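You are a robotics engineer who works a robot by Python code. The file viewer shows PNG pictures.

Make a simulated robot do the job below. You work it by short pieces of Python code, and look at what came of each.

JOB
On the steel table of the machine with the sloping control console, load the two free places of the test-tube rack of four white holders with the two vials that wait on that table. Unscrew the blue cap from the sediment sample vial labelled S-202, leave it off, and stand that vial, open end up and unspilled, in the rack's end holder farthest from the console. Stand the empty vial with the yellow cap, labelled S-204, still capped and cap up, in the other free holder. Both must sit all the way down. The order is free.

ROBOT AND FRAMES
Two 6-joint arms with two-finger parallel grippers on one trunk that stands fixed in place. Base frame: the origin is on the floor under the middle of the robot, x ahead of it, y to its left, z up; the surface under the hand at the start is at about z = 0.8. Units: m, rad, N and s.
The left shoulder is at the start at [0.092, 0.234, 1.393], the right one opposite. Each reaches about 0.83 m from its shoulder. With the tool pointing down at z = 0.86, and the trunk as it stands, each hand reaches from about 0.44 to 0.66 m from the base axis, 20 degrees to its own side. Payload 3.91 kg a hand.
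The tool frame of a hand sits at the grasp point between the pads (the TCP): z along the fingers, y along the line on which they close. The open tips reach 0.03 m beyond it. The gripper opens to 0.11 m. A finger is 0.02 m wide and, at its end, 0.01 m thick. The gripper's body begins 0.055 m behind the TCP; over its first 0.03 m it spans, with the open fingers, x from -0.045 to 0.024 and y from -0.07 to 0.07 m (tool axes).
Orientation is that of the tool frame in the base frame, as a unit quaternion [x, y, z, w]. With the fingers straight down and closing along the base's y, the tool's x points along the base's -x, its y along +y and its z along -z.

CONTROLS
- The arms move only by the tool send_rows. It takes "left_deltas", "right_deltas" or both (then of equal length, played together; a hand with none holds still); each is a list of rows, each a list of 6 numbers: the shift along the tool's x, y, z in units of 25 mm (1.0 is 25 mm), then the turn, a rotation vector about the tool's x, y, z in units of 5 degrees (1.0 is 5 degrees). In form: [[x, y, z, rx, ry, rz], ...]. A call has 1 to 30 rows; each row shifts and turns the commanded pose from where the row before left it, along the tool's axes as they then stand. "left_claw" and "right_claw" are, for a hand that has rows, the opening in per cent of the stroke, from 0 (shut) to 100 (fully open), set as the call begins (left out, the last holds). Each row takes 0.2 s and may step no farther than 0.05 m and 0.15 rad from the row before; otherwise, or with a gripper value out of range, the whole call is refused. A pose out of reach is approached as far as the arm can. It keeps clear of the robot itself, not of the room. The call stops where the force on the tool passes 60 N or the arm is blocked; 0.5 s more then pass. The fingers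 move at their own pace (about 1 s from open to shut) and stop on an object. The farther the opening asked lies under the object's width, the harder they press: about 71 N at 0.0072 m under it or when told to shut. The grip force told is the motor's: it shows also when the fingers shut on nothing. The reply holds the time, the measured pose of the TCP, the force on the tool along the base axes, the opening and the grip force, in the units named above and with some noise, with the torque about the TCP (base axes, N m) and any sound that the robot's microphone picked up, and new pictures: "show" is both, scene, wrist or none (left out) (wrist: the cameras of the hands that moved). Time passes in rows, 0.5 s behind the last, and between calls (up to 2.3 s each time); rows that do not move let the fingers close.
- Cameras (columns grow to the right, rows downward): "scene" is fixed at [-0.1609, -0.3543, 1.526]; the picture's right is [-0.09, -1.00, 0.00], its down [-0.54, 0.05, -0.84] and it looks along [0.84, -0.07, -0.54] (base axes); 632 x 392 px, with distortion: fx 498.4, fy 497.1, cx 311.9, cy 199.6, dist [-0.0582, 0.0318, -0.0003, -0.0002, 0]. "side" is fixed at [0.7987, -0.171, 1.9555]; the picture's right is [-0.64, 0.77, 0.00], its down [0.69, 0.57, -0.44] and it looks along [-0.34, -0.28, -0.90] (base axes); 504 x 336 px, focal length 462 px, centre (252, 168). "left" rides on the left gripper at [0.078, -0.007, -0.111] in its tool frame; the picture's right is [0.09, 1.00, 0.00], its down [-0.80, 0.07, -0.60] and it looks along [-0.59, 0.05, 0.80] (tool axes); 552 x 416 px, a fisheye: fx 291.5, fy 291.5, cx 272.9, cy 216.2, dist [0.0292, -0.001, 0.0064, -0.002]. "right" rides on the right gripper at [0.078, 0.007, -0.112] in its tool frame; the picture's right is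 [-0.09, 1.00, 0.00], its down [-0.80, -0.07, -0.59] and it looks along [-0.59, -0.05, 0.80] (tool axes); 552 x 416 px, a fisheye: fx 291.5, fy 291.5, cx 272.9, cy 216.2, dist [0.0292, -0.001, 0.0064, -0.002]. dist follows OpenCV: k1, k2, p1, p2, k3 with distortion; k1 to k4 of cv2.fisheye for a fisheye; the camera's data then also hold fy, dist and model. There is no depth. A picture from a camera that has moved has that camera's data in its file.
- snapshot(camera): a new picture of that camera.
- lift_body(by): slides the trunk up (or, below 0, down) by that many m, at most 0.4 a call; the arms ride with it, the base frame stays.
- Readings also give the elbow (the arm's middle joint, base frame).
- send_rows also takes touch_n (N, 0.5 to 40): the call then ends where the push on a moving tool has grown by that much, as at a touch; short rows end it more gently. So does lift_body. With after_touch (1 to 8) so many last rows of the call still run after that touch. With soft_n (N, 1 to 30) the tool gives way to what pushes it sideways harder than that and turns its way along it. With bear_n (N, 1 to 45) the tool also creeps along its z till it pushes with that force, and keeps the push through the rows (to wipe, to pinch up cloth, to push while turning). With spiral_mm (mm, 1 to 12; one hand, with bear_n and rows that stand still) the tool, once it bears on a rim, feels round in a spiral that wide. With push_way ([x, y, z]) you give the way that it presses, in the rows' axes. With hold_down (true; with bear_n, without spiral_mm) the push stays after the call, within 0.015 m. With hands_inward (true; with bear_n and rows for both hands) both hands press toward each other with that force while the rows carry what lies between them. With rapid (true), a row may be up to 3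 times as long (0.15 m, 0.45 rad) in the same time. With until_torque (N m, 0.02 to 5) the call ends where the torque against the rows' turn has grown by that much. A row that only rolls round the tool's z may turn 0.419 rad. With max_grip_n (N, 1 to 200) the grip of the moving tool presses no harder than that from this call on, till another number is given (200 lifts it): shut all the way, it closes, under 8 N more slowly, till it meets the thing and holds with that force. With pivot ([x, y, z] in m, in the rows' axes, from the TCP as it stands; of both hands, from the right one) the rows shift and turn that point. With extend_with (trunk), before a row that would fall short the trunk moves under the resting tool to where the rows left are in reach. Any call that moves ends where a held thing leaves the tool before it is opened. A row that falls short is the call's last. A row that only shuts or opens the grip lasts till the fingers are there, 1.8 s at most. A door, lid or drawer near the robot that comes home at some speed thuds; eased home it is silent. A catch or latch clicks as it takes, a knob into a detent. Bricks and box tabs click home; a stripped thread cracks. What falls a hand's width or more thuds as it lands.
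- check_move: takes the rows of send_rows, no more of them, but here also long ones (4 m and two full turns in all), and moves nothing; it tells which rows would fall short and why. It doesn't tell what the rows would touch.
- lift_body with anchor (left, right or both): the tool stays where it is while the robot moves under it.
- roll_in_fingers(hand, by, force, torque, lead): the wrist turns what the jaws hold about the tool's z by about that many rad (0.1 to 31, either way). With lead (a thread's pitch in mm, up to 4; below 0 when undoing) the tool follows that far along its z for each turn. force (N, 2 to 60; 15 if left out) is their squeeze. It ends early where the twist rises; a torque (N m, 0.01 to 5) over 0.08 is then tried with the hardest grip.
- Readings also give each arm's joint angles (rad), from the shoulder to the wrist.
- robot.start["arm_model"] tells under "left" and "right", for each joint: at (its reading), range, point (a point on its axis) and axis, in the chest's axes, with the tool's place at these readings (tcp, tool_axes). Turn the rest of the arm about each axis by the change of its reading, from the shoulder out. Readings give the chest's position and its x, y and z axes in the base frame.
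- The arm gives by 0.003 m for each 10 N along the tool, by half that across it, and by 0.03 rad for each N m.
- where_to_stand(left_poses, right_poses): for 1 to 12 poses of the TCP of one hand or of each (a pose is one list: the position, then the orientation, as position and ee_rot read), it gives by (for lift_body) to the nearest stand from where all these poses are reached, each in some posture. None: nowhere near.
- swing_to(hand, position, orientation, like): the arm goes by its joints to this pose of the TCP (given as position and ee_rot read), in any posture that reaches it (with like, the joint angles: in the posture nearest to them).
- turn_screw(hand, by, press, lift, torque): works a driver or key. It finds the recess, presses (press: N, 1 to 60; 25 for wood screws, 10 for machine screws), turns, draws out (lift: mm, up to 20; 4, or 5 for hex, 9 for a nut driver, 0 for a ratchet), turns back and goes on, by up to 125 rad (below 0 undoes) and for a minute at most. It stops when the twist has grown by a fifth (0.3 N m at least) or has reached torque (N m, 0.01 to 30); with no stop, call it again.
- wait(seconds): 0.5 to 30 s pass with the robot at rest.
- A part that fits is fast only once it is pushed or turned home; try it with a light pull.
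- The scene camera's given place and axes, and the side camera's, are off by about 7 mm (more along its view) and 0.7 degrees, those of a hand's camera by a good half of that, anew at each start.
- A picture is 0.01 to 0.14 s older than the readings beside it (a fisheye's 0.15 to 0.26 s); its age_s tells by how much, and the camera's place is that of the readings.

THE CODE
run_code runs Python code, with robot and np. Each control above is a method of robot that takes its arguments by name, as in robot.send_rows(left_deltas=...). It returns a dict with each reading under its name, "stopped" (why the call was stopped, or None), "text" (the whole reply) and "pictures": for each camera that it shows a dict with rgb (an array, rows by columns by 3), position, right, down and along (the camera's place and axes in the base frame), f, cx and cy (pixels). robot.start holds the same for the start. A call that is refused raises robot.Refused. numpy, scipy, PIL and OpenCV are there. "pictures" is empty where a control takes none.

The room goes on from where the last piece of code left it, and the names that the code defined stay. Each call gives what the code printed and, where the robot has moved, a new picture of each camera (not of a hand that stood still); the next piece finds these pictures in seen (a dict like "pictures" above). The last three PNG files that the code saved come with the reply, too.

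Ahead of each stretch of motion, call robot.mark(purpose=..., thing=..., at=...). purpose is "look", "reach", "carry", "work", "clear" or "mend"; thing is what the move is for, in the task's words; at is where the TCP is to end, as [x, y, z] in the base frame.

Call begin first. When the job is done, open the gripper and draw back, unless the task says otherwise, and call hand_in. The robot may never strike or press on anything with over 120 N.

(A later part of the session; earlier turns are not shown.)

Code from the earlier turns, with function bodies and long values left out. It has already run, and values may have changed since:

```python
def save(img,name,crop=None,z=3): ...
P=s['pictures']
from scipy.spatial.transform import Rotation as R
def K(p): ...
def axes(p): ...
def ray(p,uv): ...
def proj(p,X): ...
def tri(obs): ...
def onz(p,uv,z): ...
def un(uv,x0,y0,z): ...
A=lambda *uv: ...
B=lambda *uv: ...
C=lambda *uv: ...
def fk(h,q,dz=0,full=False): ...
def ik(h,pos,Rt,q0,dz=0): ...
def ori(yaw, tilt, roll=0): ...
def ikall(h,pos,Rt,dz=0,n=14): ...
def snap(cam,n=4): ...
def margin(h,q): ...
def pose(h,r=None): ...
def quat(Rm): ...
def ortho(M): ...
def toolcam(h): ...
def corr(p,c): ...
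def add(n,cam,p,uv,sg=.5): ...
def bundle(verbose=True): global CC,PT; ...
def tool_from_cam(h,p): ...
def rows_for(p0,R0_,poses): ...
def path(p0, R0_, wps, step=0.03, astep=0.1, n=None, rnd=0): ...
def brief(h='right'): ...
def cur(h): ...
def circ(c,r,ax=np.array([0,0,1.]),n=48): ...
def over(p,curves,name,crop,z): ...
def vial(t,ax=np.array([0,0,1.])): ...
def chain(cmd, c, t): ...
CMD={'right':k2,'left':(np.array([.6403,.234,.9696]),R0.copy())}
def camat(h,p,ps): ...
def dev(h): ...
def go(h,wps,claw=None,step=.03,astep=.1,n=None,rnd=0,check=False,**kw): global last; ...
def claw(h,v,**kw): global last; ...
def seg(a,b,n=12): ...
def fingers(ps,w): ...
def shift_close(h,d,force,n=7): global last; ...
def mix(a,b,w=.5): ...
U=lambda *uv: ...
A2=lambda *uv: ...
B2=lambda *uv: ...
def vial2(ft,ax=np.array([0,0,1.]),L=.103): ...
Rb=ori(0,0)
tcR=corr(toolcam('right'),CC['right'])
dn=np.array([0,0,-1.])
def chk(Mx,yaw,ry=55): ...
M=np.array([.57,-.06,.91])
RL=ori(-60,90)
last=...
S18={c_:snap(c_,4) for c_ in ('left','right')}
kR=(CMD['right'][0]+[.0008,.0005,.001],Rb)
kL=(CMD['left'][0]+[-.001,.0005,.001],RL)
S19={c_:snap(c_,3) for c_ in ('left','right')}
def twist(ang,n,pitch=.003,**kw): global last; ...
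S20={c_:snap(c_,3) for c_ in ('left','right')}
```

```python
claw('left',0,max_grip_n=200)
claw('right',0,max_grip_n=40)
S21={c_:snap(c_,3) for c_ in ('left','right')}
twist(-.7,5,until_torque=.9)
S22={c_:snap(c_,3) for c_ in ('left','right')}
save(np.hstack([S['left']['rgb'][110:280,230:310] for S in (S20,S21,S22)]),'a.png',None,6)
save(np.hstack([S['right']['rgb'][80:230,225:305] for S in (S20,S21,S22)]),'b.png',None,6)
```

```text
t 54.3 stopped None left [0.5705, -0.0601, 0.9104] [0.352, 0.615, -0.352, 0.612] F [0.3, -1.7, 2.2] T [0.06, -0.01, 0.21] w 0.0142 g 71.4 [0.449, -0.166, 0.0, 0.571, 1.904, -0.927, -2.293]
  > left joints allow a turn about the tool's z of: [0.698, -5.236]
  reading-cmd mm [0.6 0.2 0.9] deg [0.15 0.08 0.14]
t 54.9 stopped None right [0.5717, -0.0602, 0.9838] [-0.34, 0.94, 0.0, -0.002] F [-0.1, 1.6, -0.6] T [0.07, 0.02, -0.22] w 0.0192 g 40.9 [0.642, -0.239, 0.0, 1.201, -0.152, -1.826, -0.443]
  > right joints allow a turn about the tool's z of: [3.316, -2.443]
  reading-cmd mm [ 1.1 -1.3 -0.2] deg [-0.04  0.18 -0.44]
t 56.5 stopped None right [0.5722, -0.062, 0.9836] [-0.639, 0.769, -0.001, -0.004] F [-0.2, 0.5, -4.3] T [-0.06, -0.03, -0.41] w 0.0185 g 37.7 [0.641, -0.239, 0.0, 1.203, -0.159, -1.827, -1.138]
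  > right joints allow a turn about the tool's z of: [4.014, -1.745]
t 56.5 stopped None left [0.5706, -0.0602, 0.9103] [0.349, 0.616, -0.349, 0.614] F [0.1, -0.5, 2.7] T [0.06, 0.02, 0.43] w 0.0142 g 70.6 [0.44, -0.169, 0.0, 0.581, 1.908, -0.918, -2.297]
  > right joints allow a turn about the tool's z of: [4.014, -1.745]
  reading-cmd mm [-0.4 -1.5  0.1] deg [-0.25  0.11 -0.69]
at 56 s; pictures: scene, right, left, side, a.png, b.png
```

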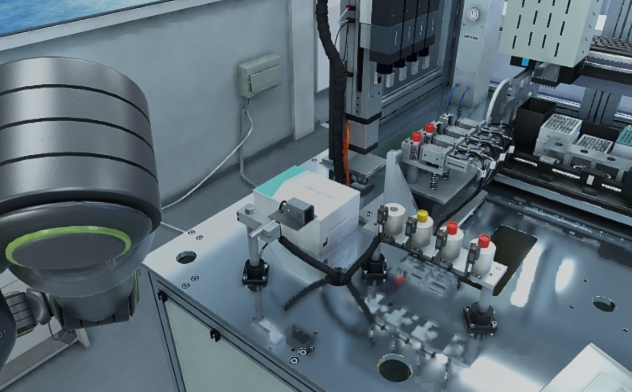

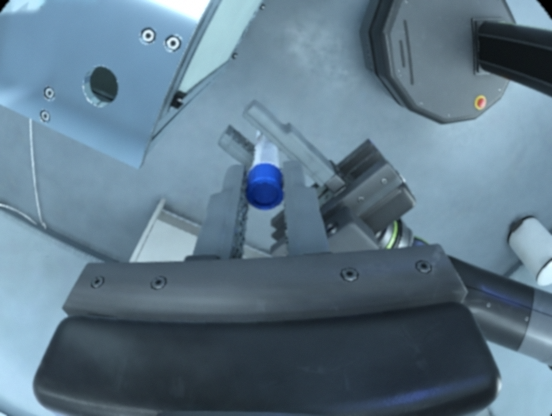

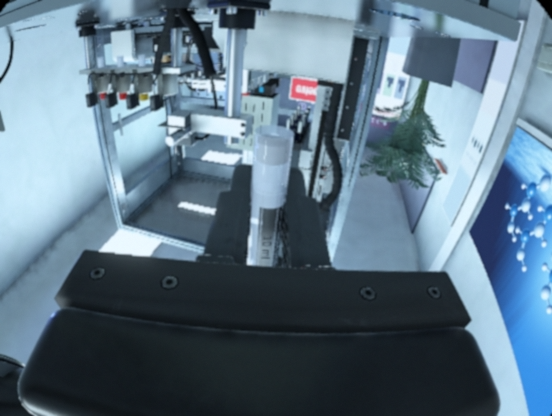

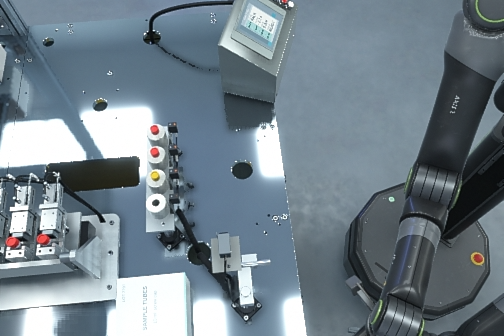

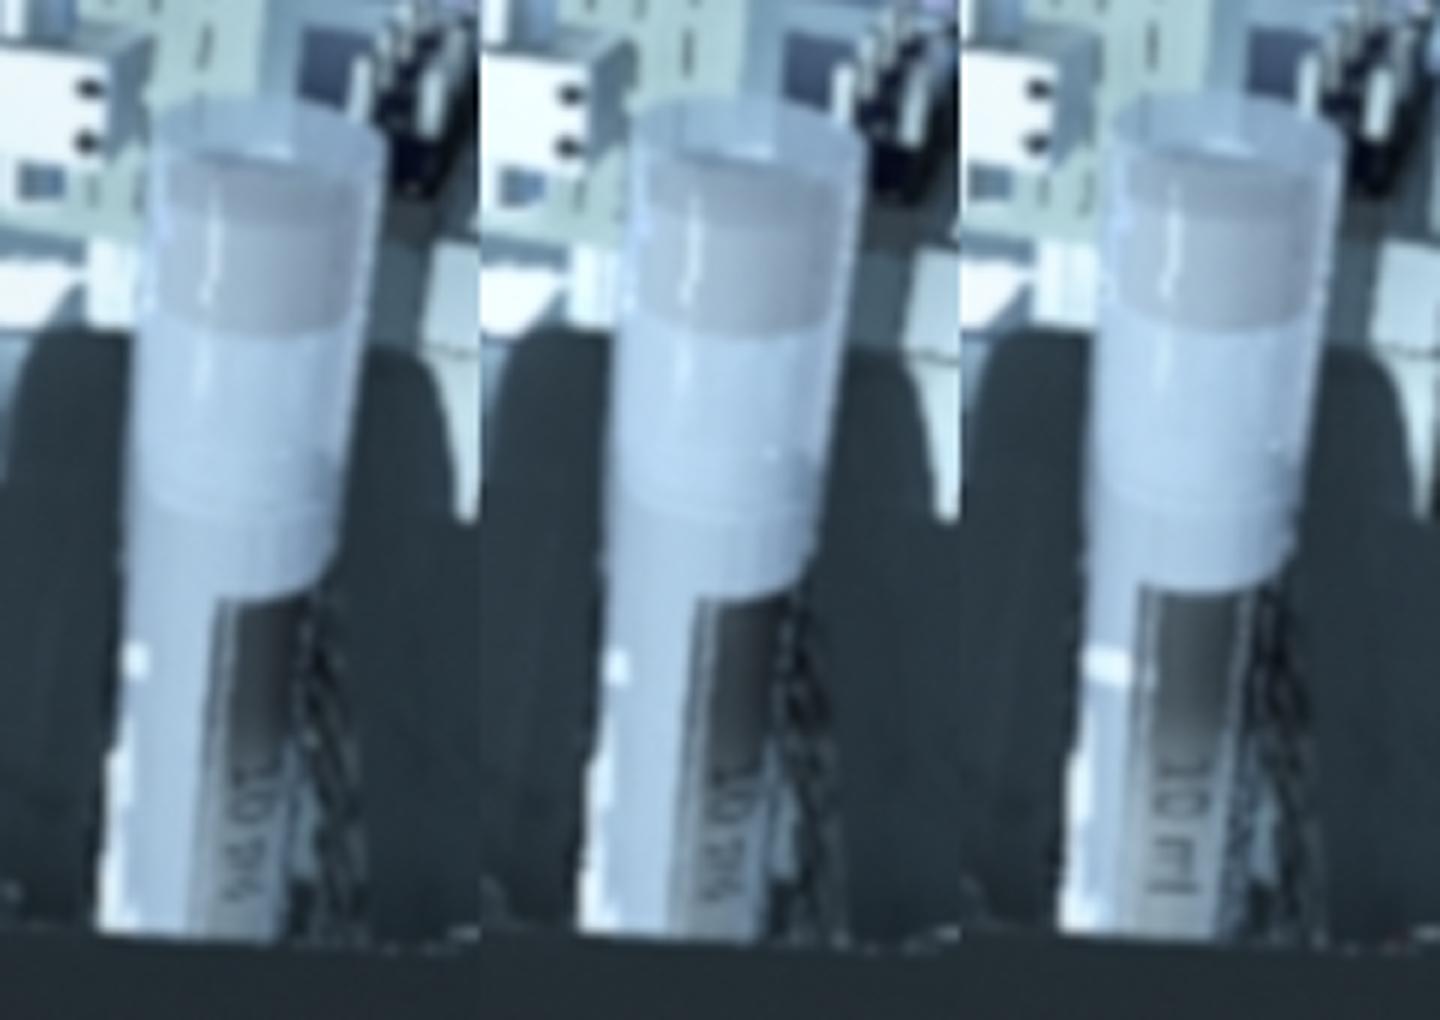

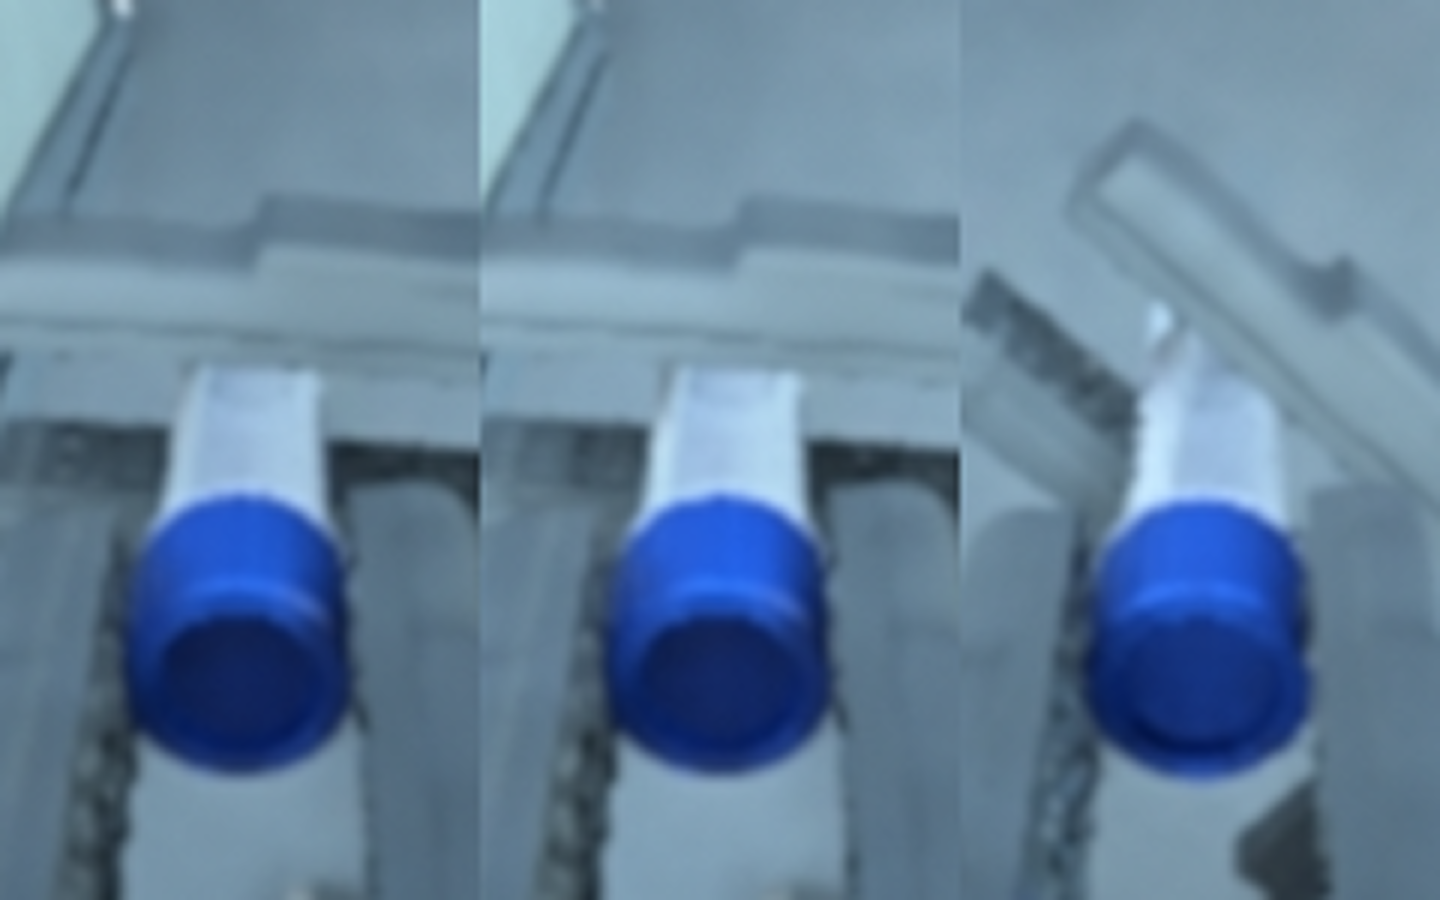

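```python
p0,r0=CMD['right']
ang=3.7
rows=[[0]*6]*3+[[0,0,-.003/10/.025,0,0,np.degrees(ang/10)/5]]*10
ck=robot.check_move(right_deltas=rows)['text'];print(ck)
if ck=='every row is in reach':
    last=robot.send_rows(right_deltas=rows,right_claw=28);brief();brief('left')
    CMD['right']=(p0+[0,0,.003],r0@R.from_rotvec([0,0,ang]).as_matrix());dev('right')
    S23={c_:snap(c_,3) for c_ in ('left','right')};k23=CMD['right']
    t=dict(tcR);t['rgb']=S23['right']['rgb']
    over(t,vial2(np.array([0,0,.0158+.103]),dn),'a.png',(190,70,360,270),6)
    save(np.hstack([S['left']['rgb'][110:280,230:310] for S in (S22,S23)]),'b.png',None,6)
```

```text
every row is in reach
t 60.0 stopped None right [0.5714, -0.0601, 0.9893] [0.914, 0.405, -0.001, 0.001] F [-0.7, 0.6, 0.5] T [-0.01, 0.0, 0.04] w 0.0304 g 0.1 [0.642, -0.239, 0.0, 1.216, -0.155, -1.836, 2.555]
  > right joints allow a turn about the tool's z of: [0.349, -5.411]
t 60.0 stopped None left [0.5698, -0.0599, 0.9097] [0.353, 0.614, -0.353, 0.612] F [-0.6, -0.3, -0.8] T [-0.01, -0.01, -0.05] w 0.0142 g 71.0 [0.449, -0.164, 0.0, 0.567, 1.908, -0.93, -2.299]
  > right joints allow a turn about the tool's z of: [0.349, -5.411]
  reading-cmd mm [ 1.9 -0.6  1.7] deg [-0.17  0.14 -0.46]
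at 60 s; pictures: scene, right, left, side, a.png, b.png
```

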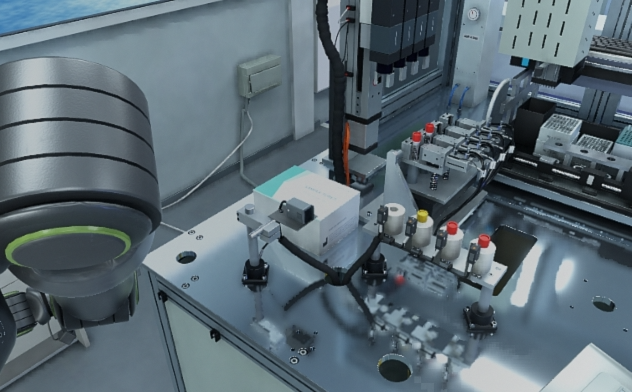

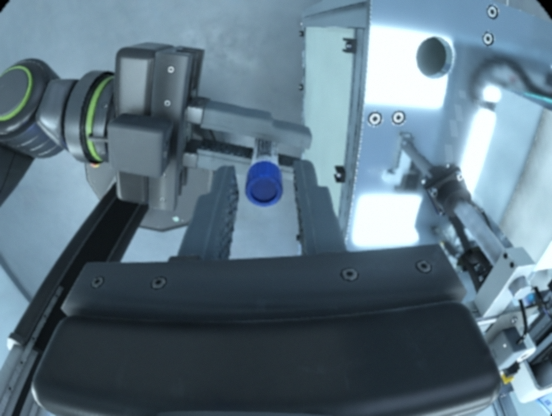

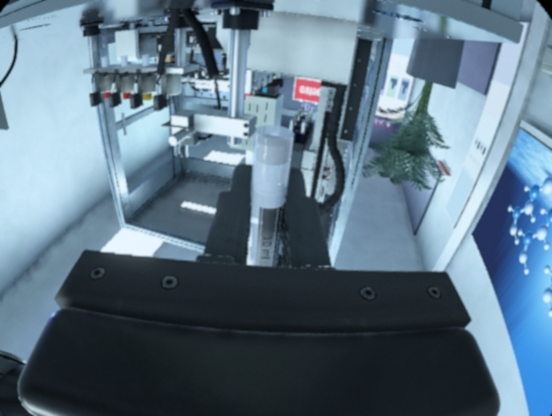

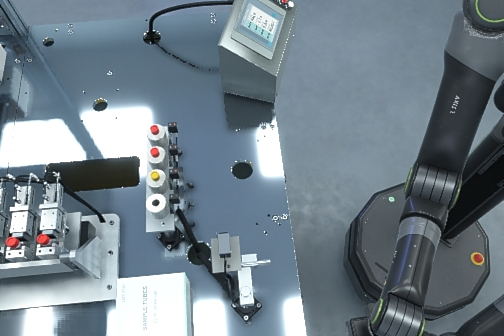

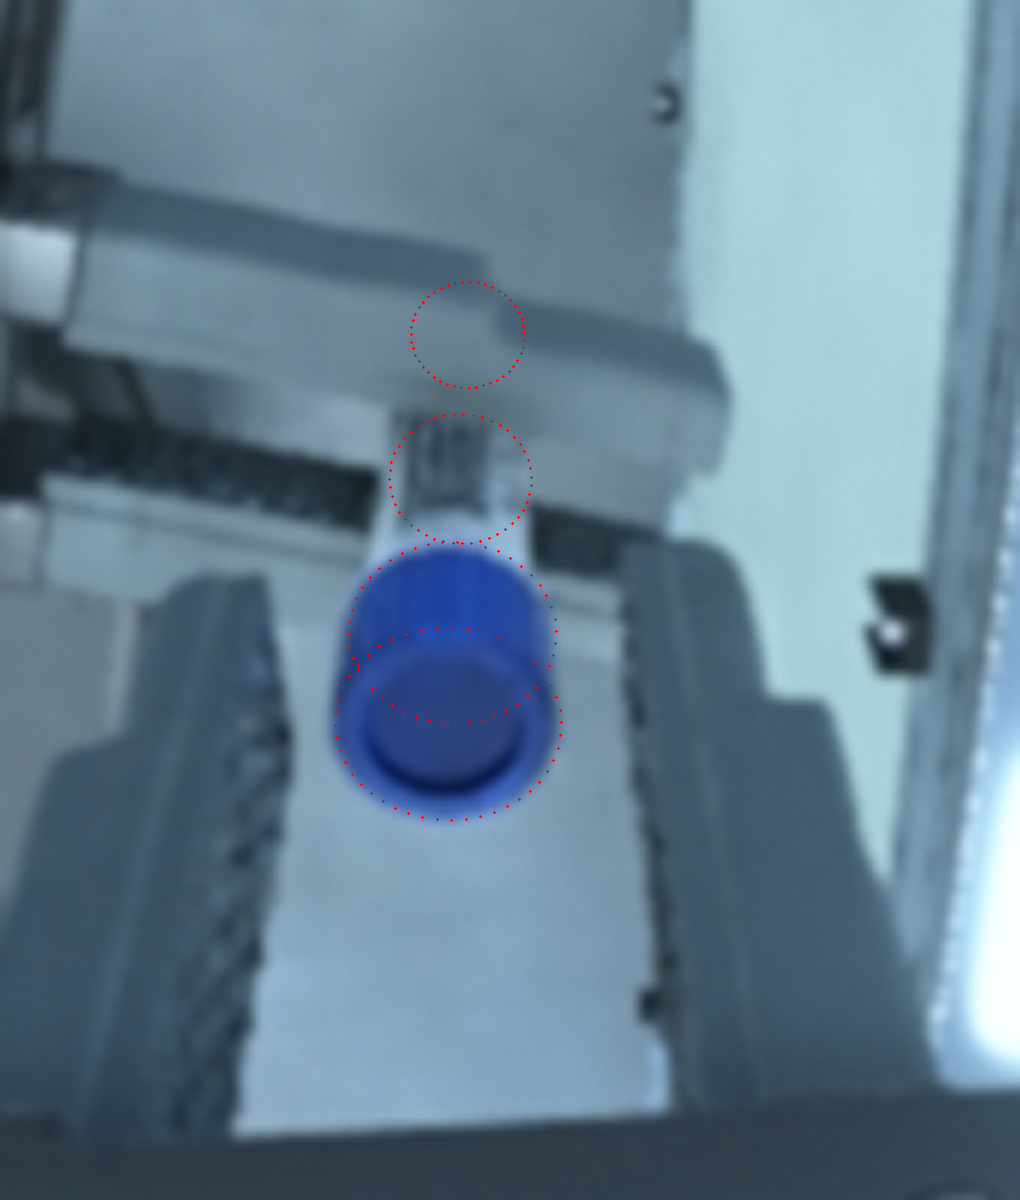

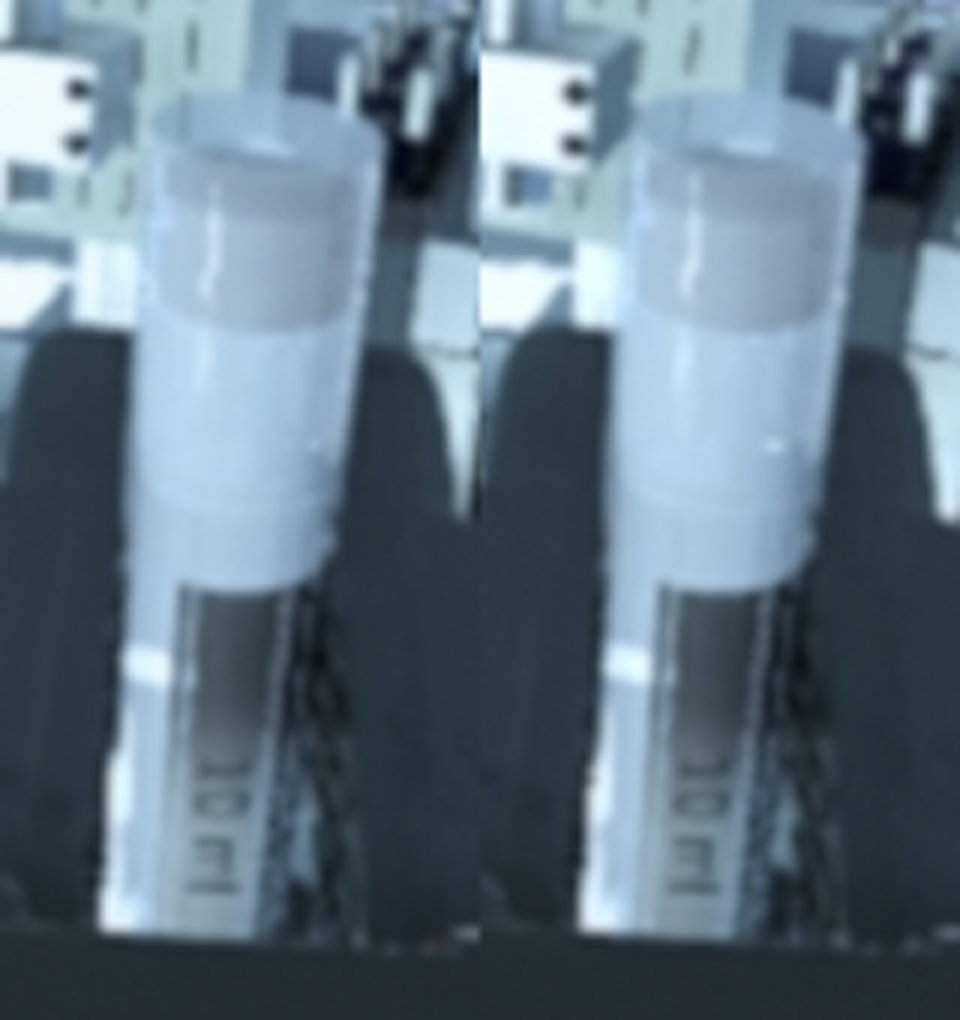

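```python
claw('right',0,max_grip_n=40)
S24={c_:snap(c_,3) for c_ in ('left','right')}
twist(-.6,5,until_torque=1.0)
S25={c_:snap(c_,3) for c_ in ('left','right')}
save(np.hstack([S['left']['rgb'][110:280,230:310] for S in (S23,S24,S25)]),'a.png',None,6)
save(np.hstack([S['right']['rgb'][80:230,225:305] for S in (S23,S24,S25)]),'b.png',None,6)
```

```text
t 61.4 stopped None right [0.573, -0.0601, 0.9876] [0.913, 0.408, 0.0, -0.001] F [-0.4, 1.7, 0.3] T [0.07, 0.07, 0.0] w 0.0186 g 42.6 [0.641, -0.239, 0.0, 1.216, -0.154, -1.834, 2.546]
  > right joints allow a turn about the tool's z of: [0.349, -5.411]
  reading-cmd mm [ 1.5 -2.3  0.2] deg [-0.09  0.1   0.06]
t 63.1 stopped None right [0.5725, -0.0593, 0.9888] [0.751, 0.661, 0.001, -0.001] F [-0.9, 0.8, -0.4] T [0.01, 0.09, 0.0] w 0.0186 g 41.7 [0.641, -0.241, 0.0, 1.218, -0.154, -1.836, 1.946]
  > right joints allow a turn about the tool's z of: [1.047, -4.887]
t 63.1 stopped None left [0.5705, -0.0602, 0.9102] [0.353, 0.614, -0.353, 0.611] F [1.1, -0.7, 3.3] T [0.06, 0.04, 0.03] w 0.0142 g 70.4 [0.449, -0.166, 0.0, 0.569, 1.904, -0.929, -2.295]
  > right joints allow a turn about the tool's z of: [1.047, -4.887]
  reading-cmd mm [2.1 0.1 1. ] deg [0.03 0.03 0.19]
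at 63 s; pictures: scene, right, left, side, a.png, b.png
```

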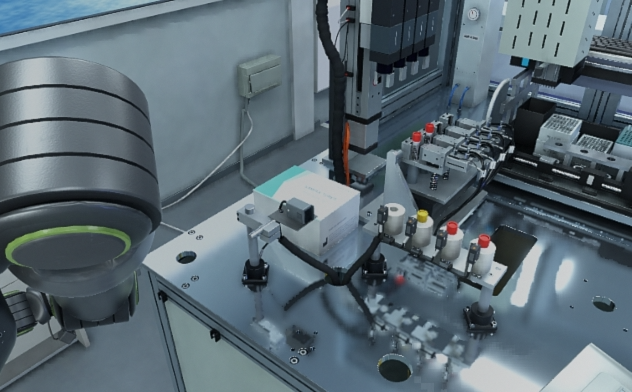

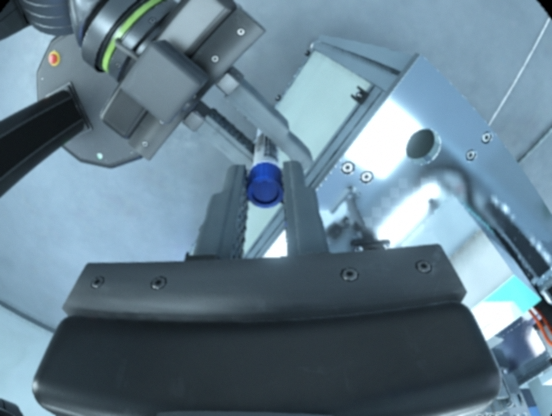

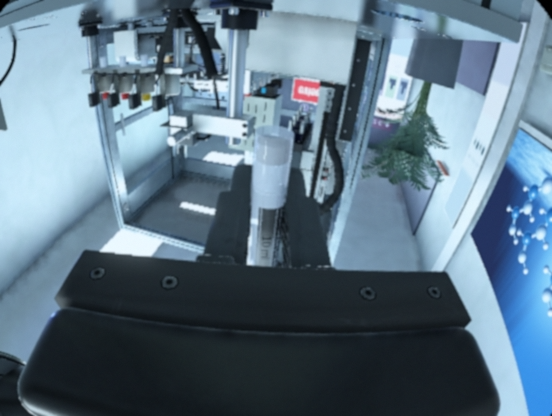

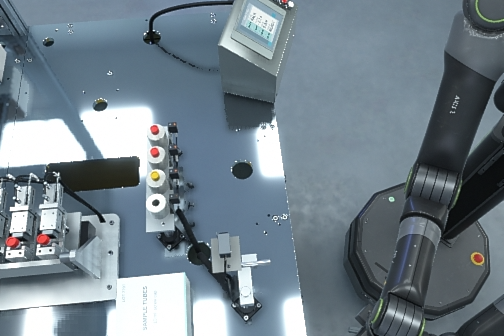

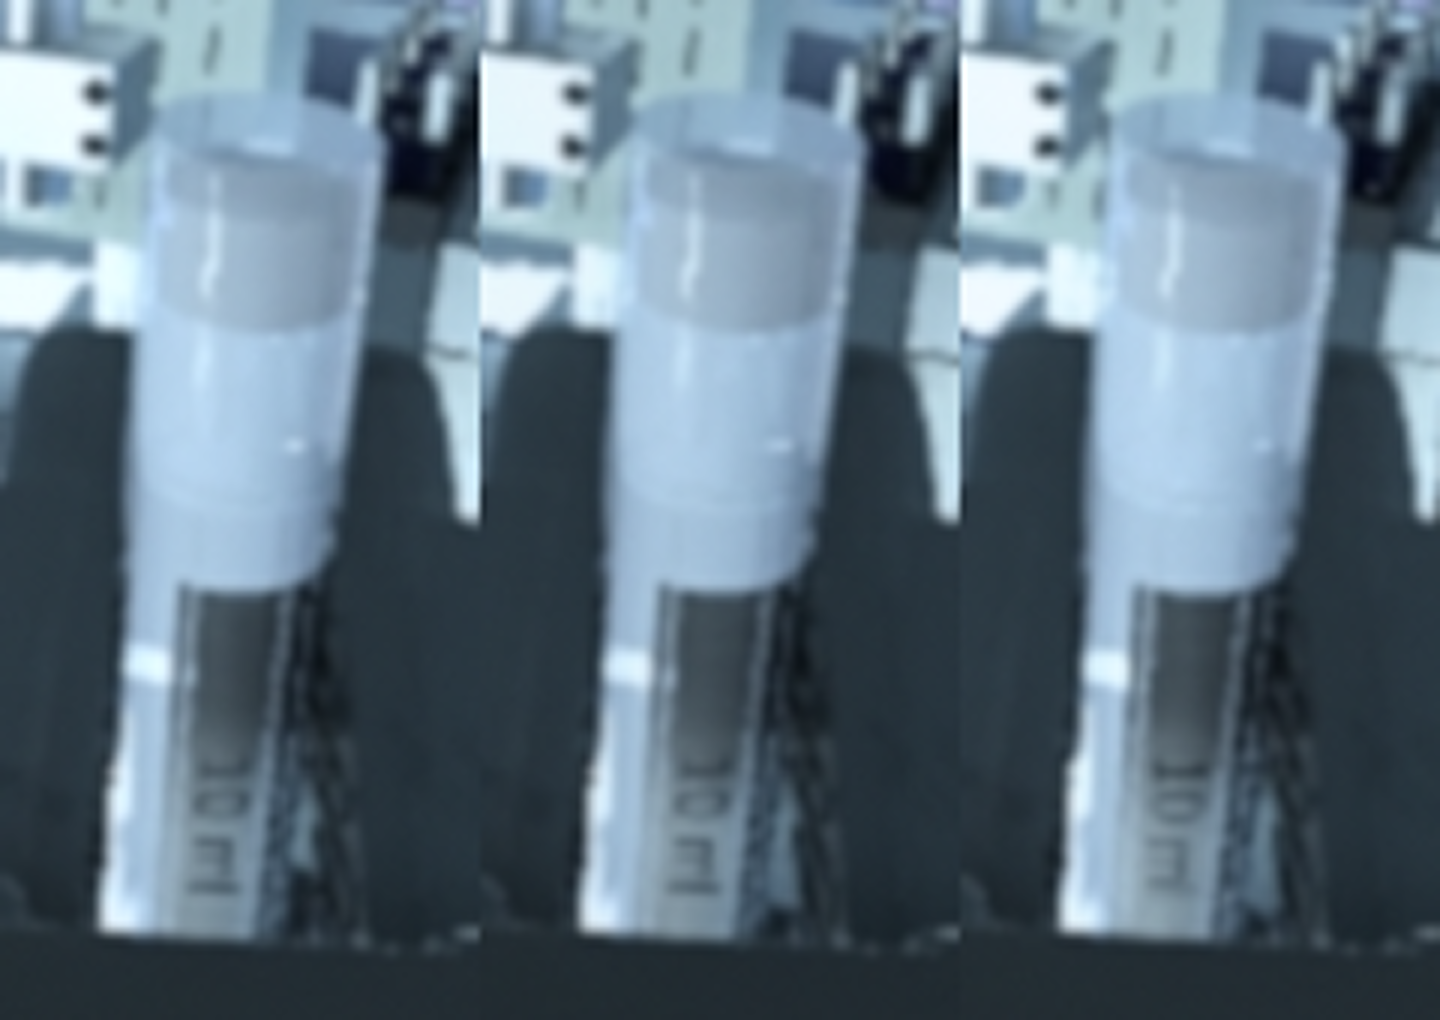

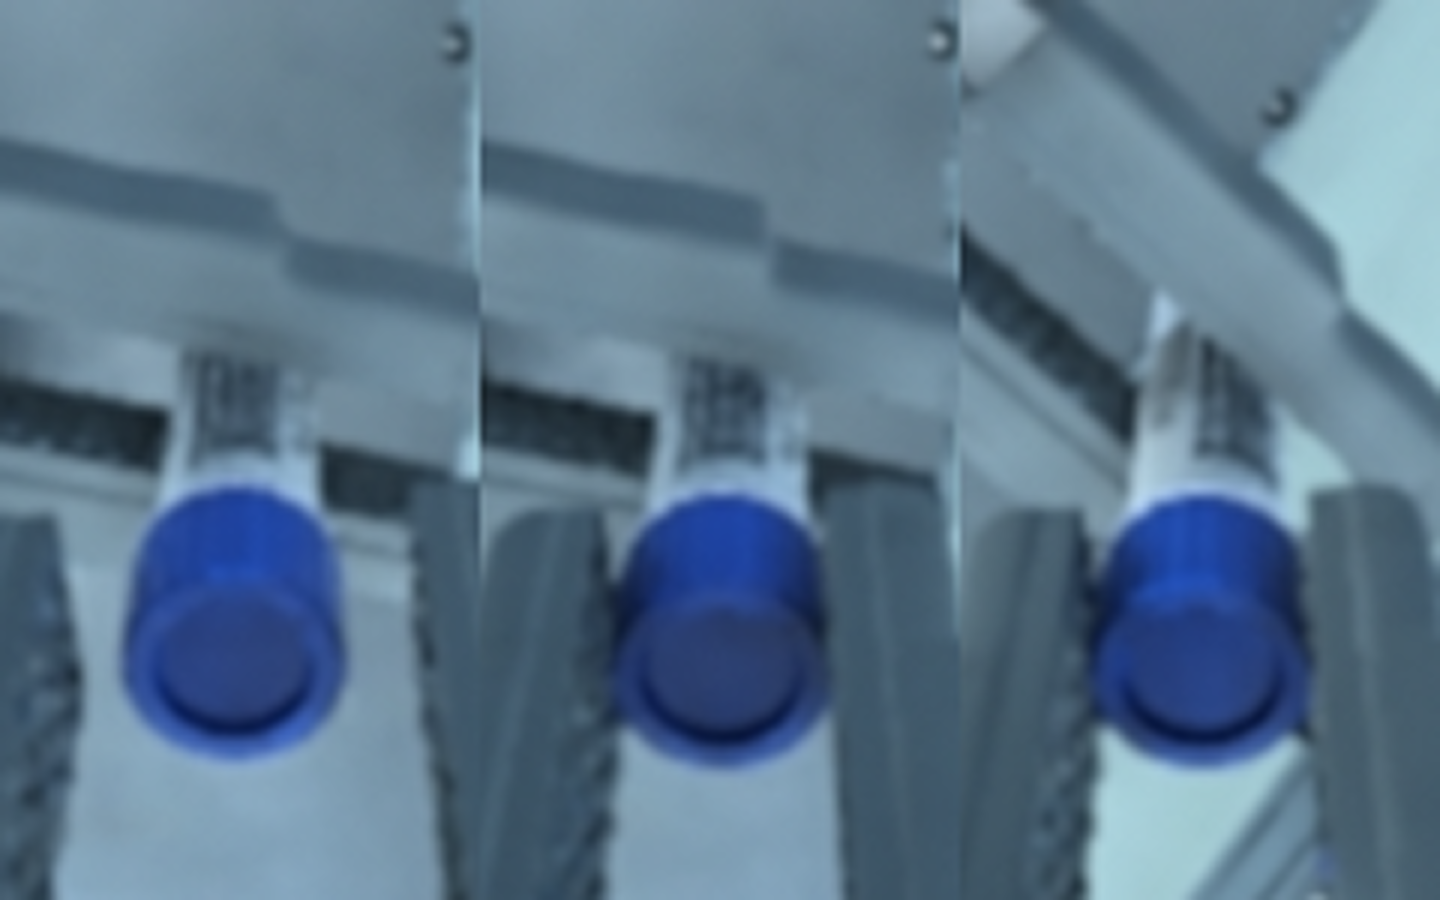

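```python
twist(-2.3,8,pitch=.0025,max_grip_n=16,right_claw=0,until_torque=.4)
S26={c_:snap(c_,3) for c_ in ('left','right')}
save(np.hstack([S['left']['rgb'][110:280,230:310] for S in (S25,S26)]),'a.png',None,6)
save(np.hstack([S['right']['rgb'][80:230,225:305] for S in (S25,S26)]),'b.png',None,6)
```

```text
t 65.0 stopped None right [0.5713, -0.0619, 0.9892] [-0.294, 0.956, 0.0, -0.001] F [-1.6, 0.1, -2.5] T [0.01, 0.02, -0.02] w 0.0191 g 16.6 [0.642, -0.239, 0.0, 1.222, -0.155, -1.845, -0.351]
  > right joints allow a turn about the tool's z of: [3.316, -2.618]
t 65.0 stopped None left [0.5706, -0.0597, 0.9104] [0.352, 0.614, -0.354, 0.611] F [2.8, 0.4, 3.5] T [-0.03, 0.1, 0.04] w 0.0142 g 71.2 [0.449, -0.164, 0.0, 0.569, 1.908, -0.93, -2.292]
  > right joints allow a turn about the tool's z of: [3.316, -2.618]
  reading-cmd mm [ 2.3 -0.5  1. ] deg [-0.17  0.14 -0.1 ]
at 65 s; pictures: scene, right, left, side, a.png, b.png
```

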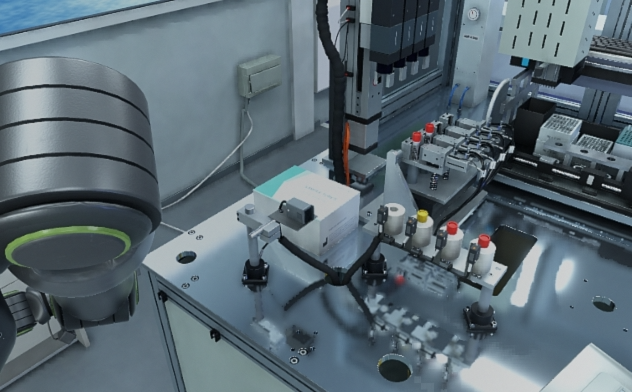

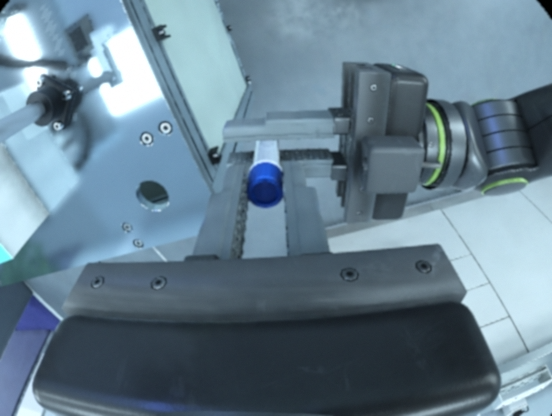

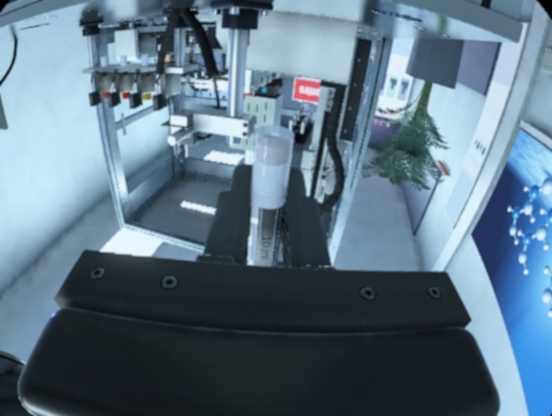

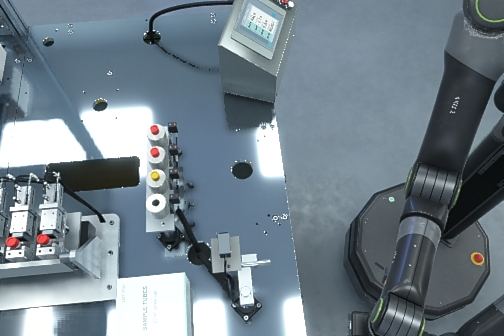

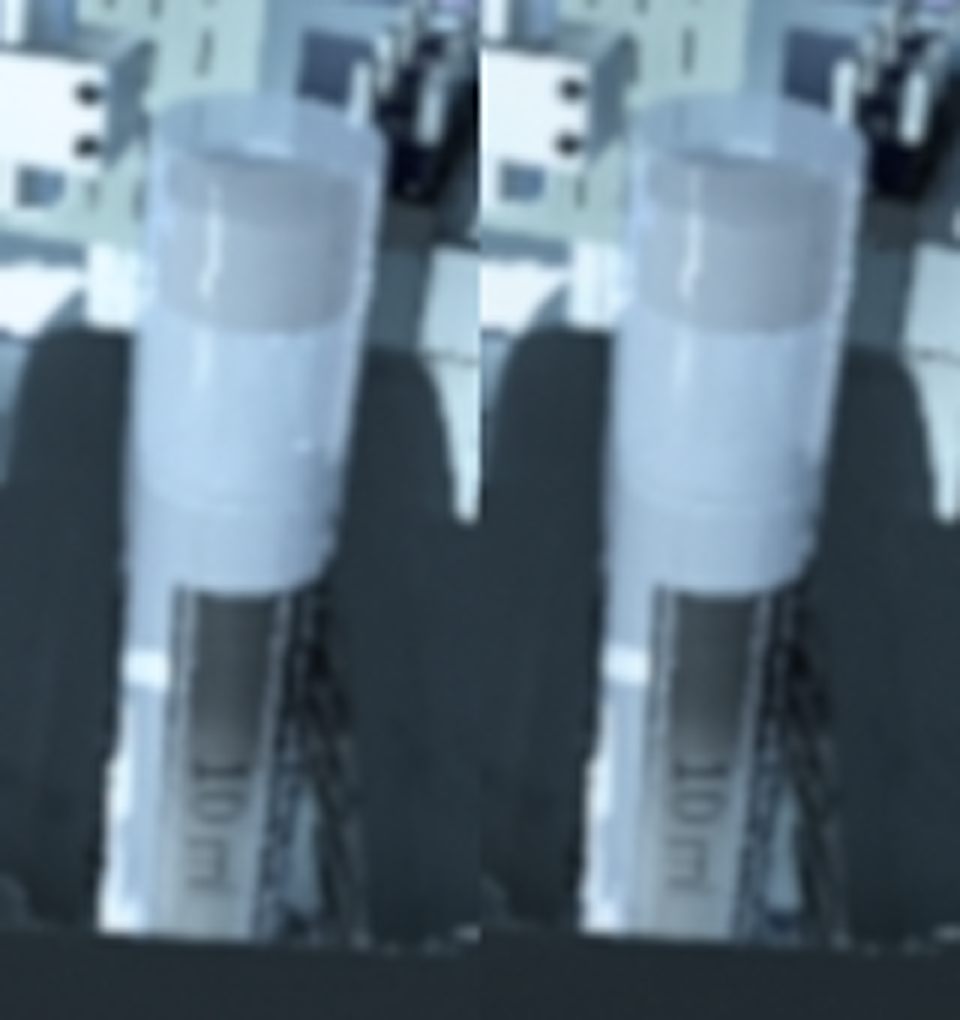

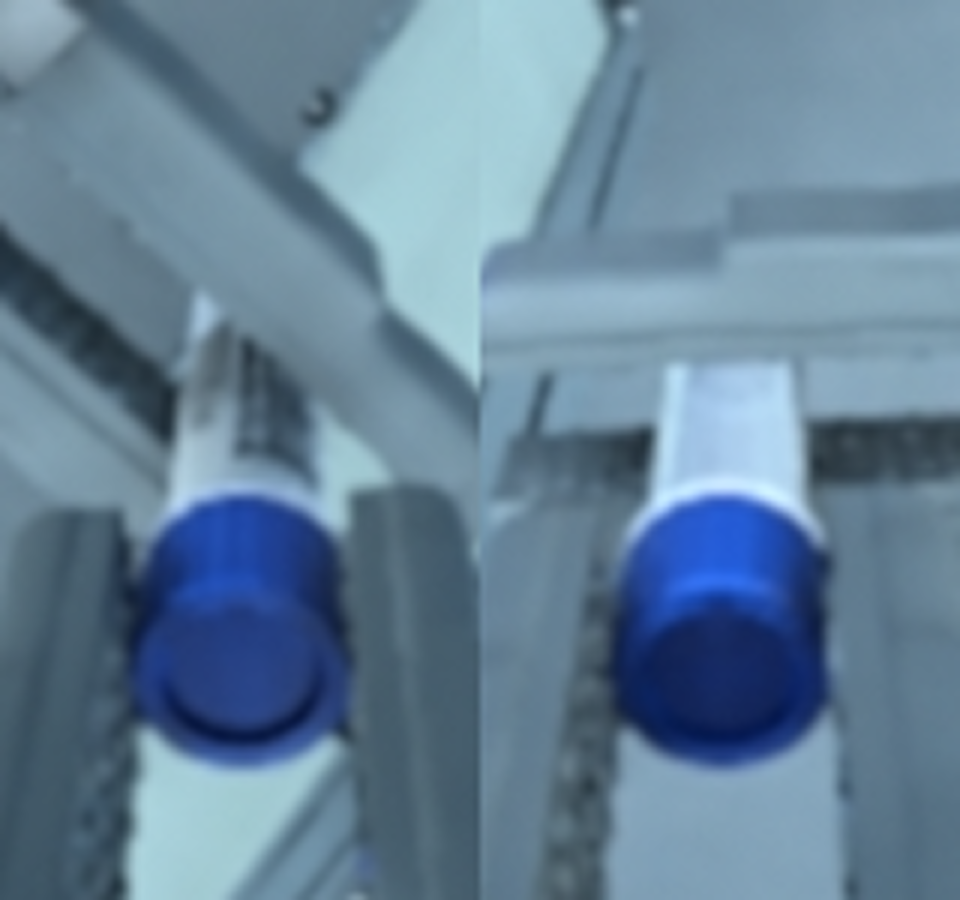

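```python
twist(-2.45,8,pitch=.0025,until_torque=.4)
S27={c_:snap(c_,3) for c_ in ('left','right')}
save(np.hstack([S['left']['rgb'][110:280,230:310] for S in (S26,S27)]),'a.png',None,6)
save(np.hstack([S['right']['rgb'][80:230,225:305] for S in (S26,S27)]),'b.png',None,6)
```

```text
t 67.0 stopped None right [0.5714, -0.0602, 0.9903] [0.999, -0.047, -0.001, 0.002] F [-0.8, -1.1, -1.4] T [-0.01, 0.07, -0.03] w 0.0191 g 17.0 [0.646, -0.239, 0.0, 1.216, -0.155, -1.843, -2.801]
  > right joints allow a turn about the tool's z of: [5.76, -0.175]
t 67.0 stopped None left [0.5698, -0.0597, 0.9097] [0.351, 0.615, -0.353, 0.612] F [-0.1, 0.6, 1.3] T [-0.07, 0.03, 0.01] w 0.0142 g 71.1 [0.449, -0.164, 0.0, 0.567, 1.909, -0.932, -2.297]
  > right joints allow a turn about the tool's z of: [5.76, -0.175]
  reading-cmd mm [ 1.  -1.1  1.2] deg [-0.21  0.3   0.07]
at 67 s; pictures: scene, right, left, side, a.png, b.png
```

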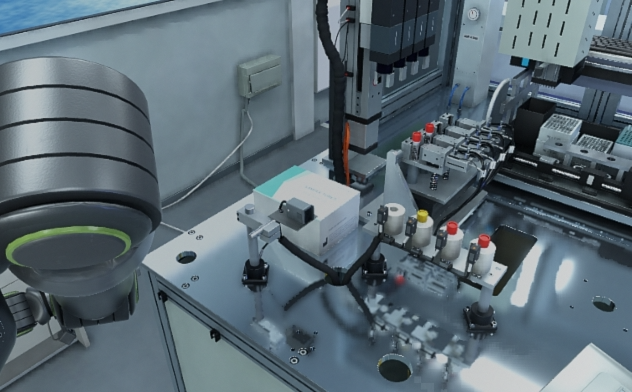

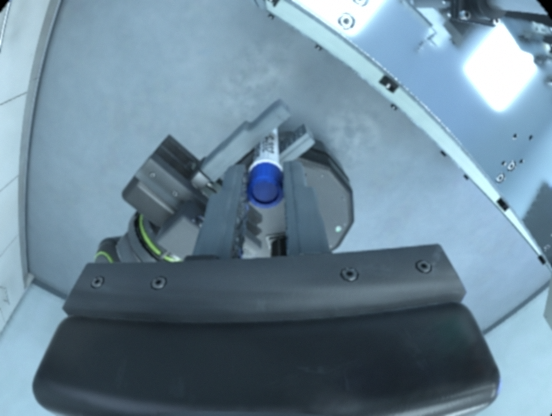

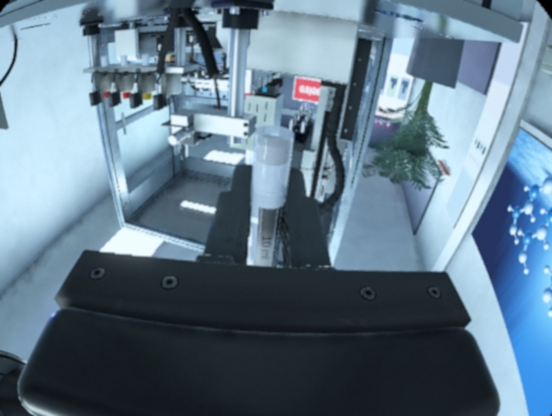

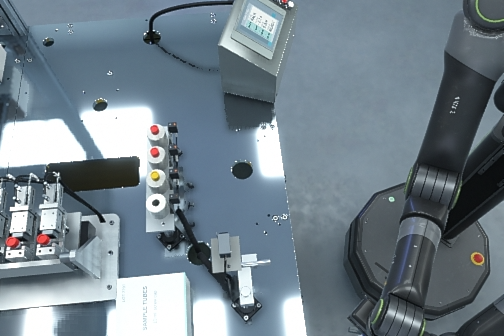

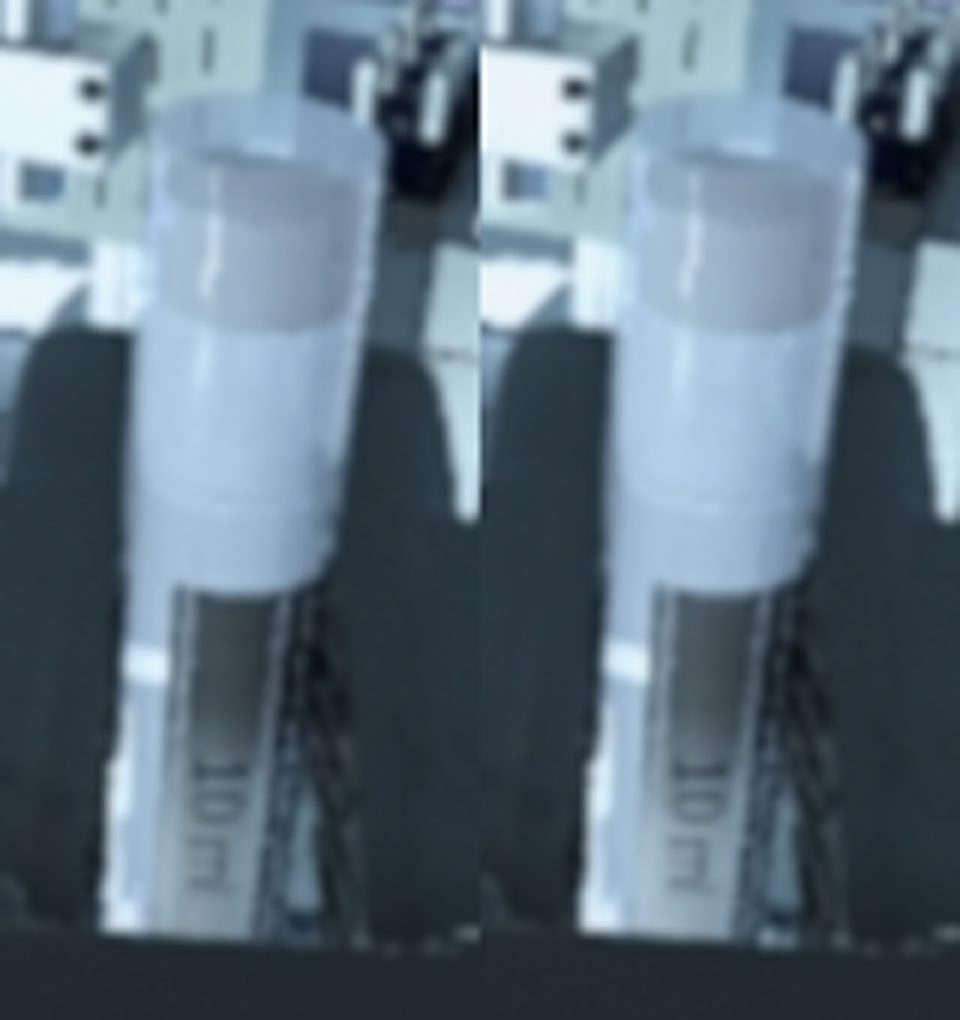

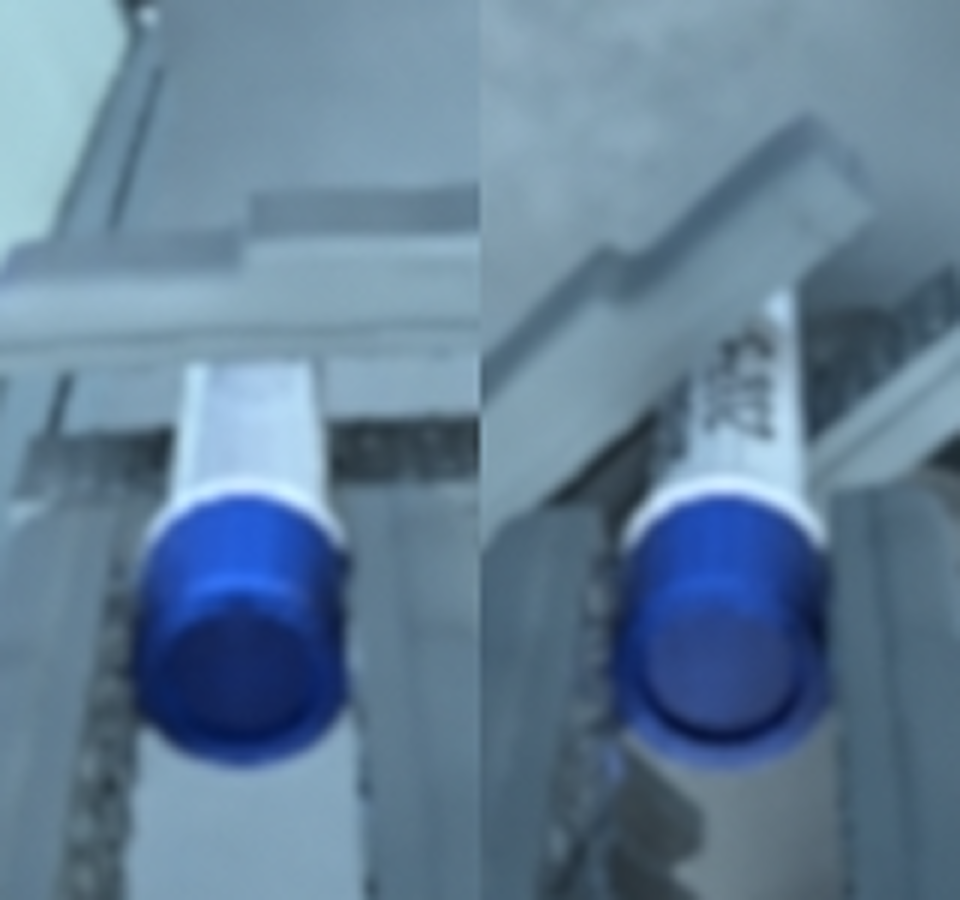

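```python
k27=CMD['right']
go('right',[(k27[0]+[0,0,.006],k27[1])],n=5,touch_n=4);brief('left')
S28={c_:snap(c_,3) for c_ in ('left','right')}
save(np.hstack([S['right']['rgb'][80:230,225:305] for S in (S27,S28)]),'b.png',None,6)
```

```text
t 68.3 stopped stopped in row 4 (right hand): the force on the tool changed by as much as was asked; the commanded pose now lies on the row's line, as far along as the tool got right [0.5714, -0.0609, 0.9907] [0.999, -0.048, 0.0, 0.001] F [0.0, -0.2, -0.3] T [-0.05, -0.01, -0.03] w 0.0191 g 16.4 [0.644, -0.241, 0.0, 1.223, -0.159, -1.847, -2.8]
  > right joints allow a turn about the tool's z of: [5.76, -0.175]
  > stopped in row 4 (right hand): the force on the tool changed by as much as was asked; the commanded pose now lies on the row's line, as far along as the tool got
  reading-cmd mm [ 0.2 -0.8 -3.7] deg [-0.25  0.13 -0.19]
t 68.3 stopped stopped in row 4 (right hand): the force on the tool changed by as much as was asked; the commanded pose now lies on the row's line, as far along as the tool got left [0.5695, -0.0602, 0.911] [0.353, 0.613, -0.353, 0.613] F [-0.7, 0.3, 0.6] T [-0.02, 0.0, 0.01] w 0.0142 g 70.4 [0.449, -0.164, 0.0, 0.567, 1.911, -0.935, -2.3]
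  > right joints allow a turn about the tool's z of: [5.76, -0.175]
  > stopped in row 4 (right hand): the force on the tool changed by as much as was asked; the commanded pose now lies on the row's line, as far along as the tool got
at 68 s; pictures: scene, left, side, b.png
```

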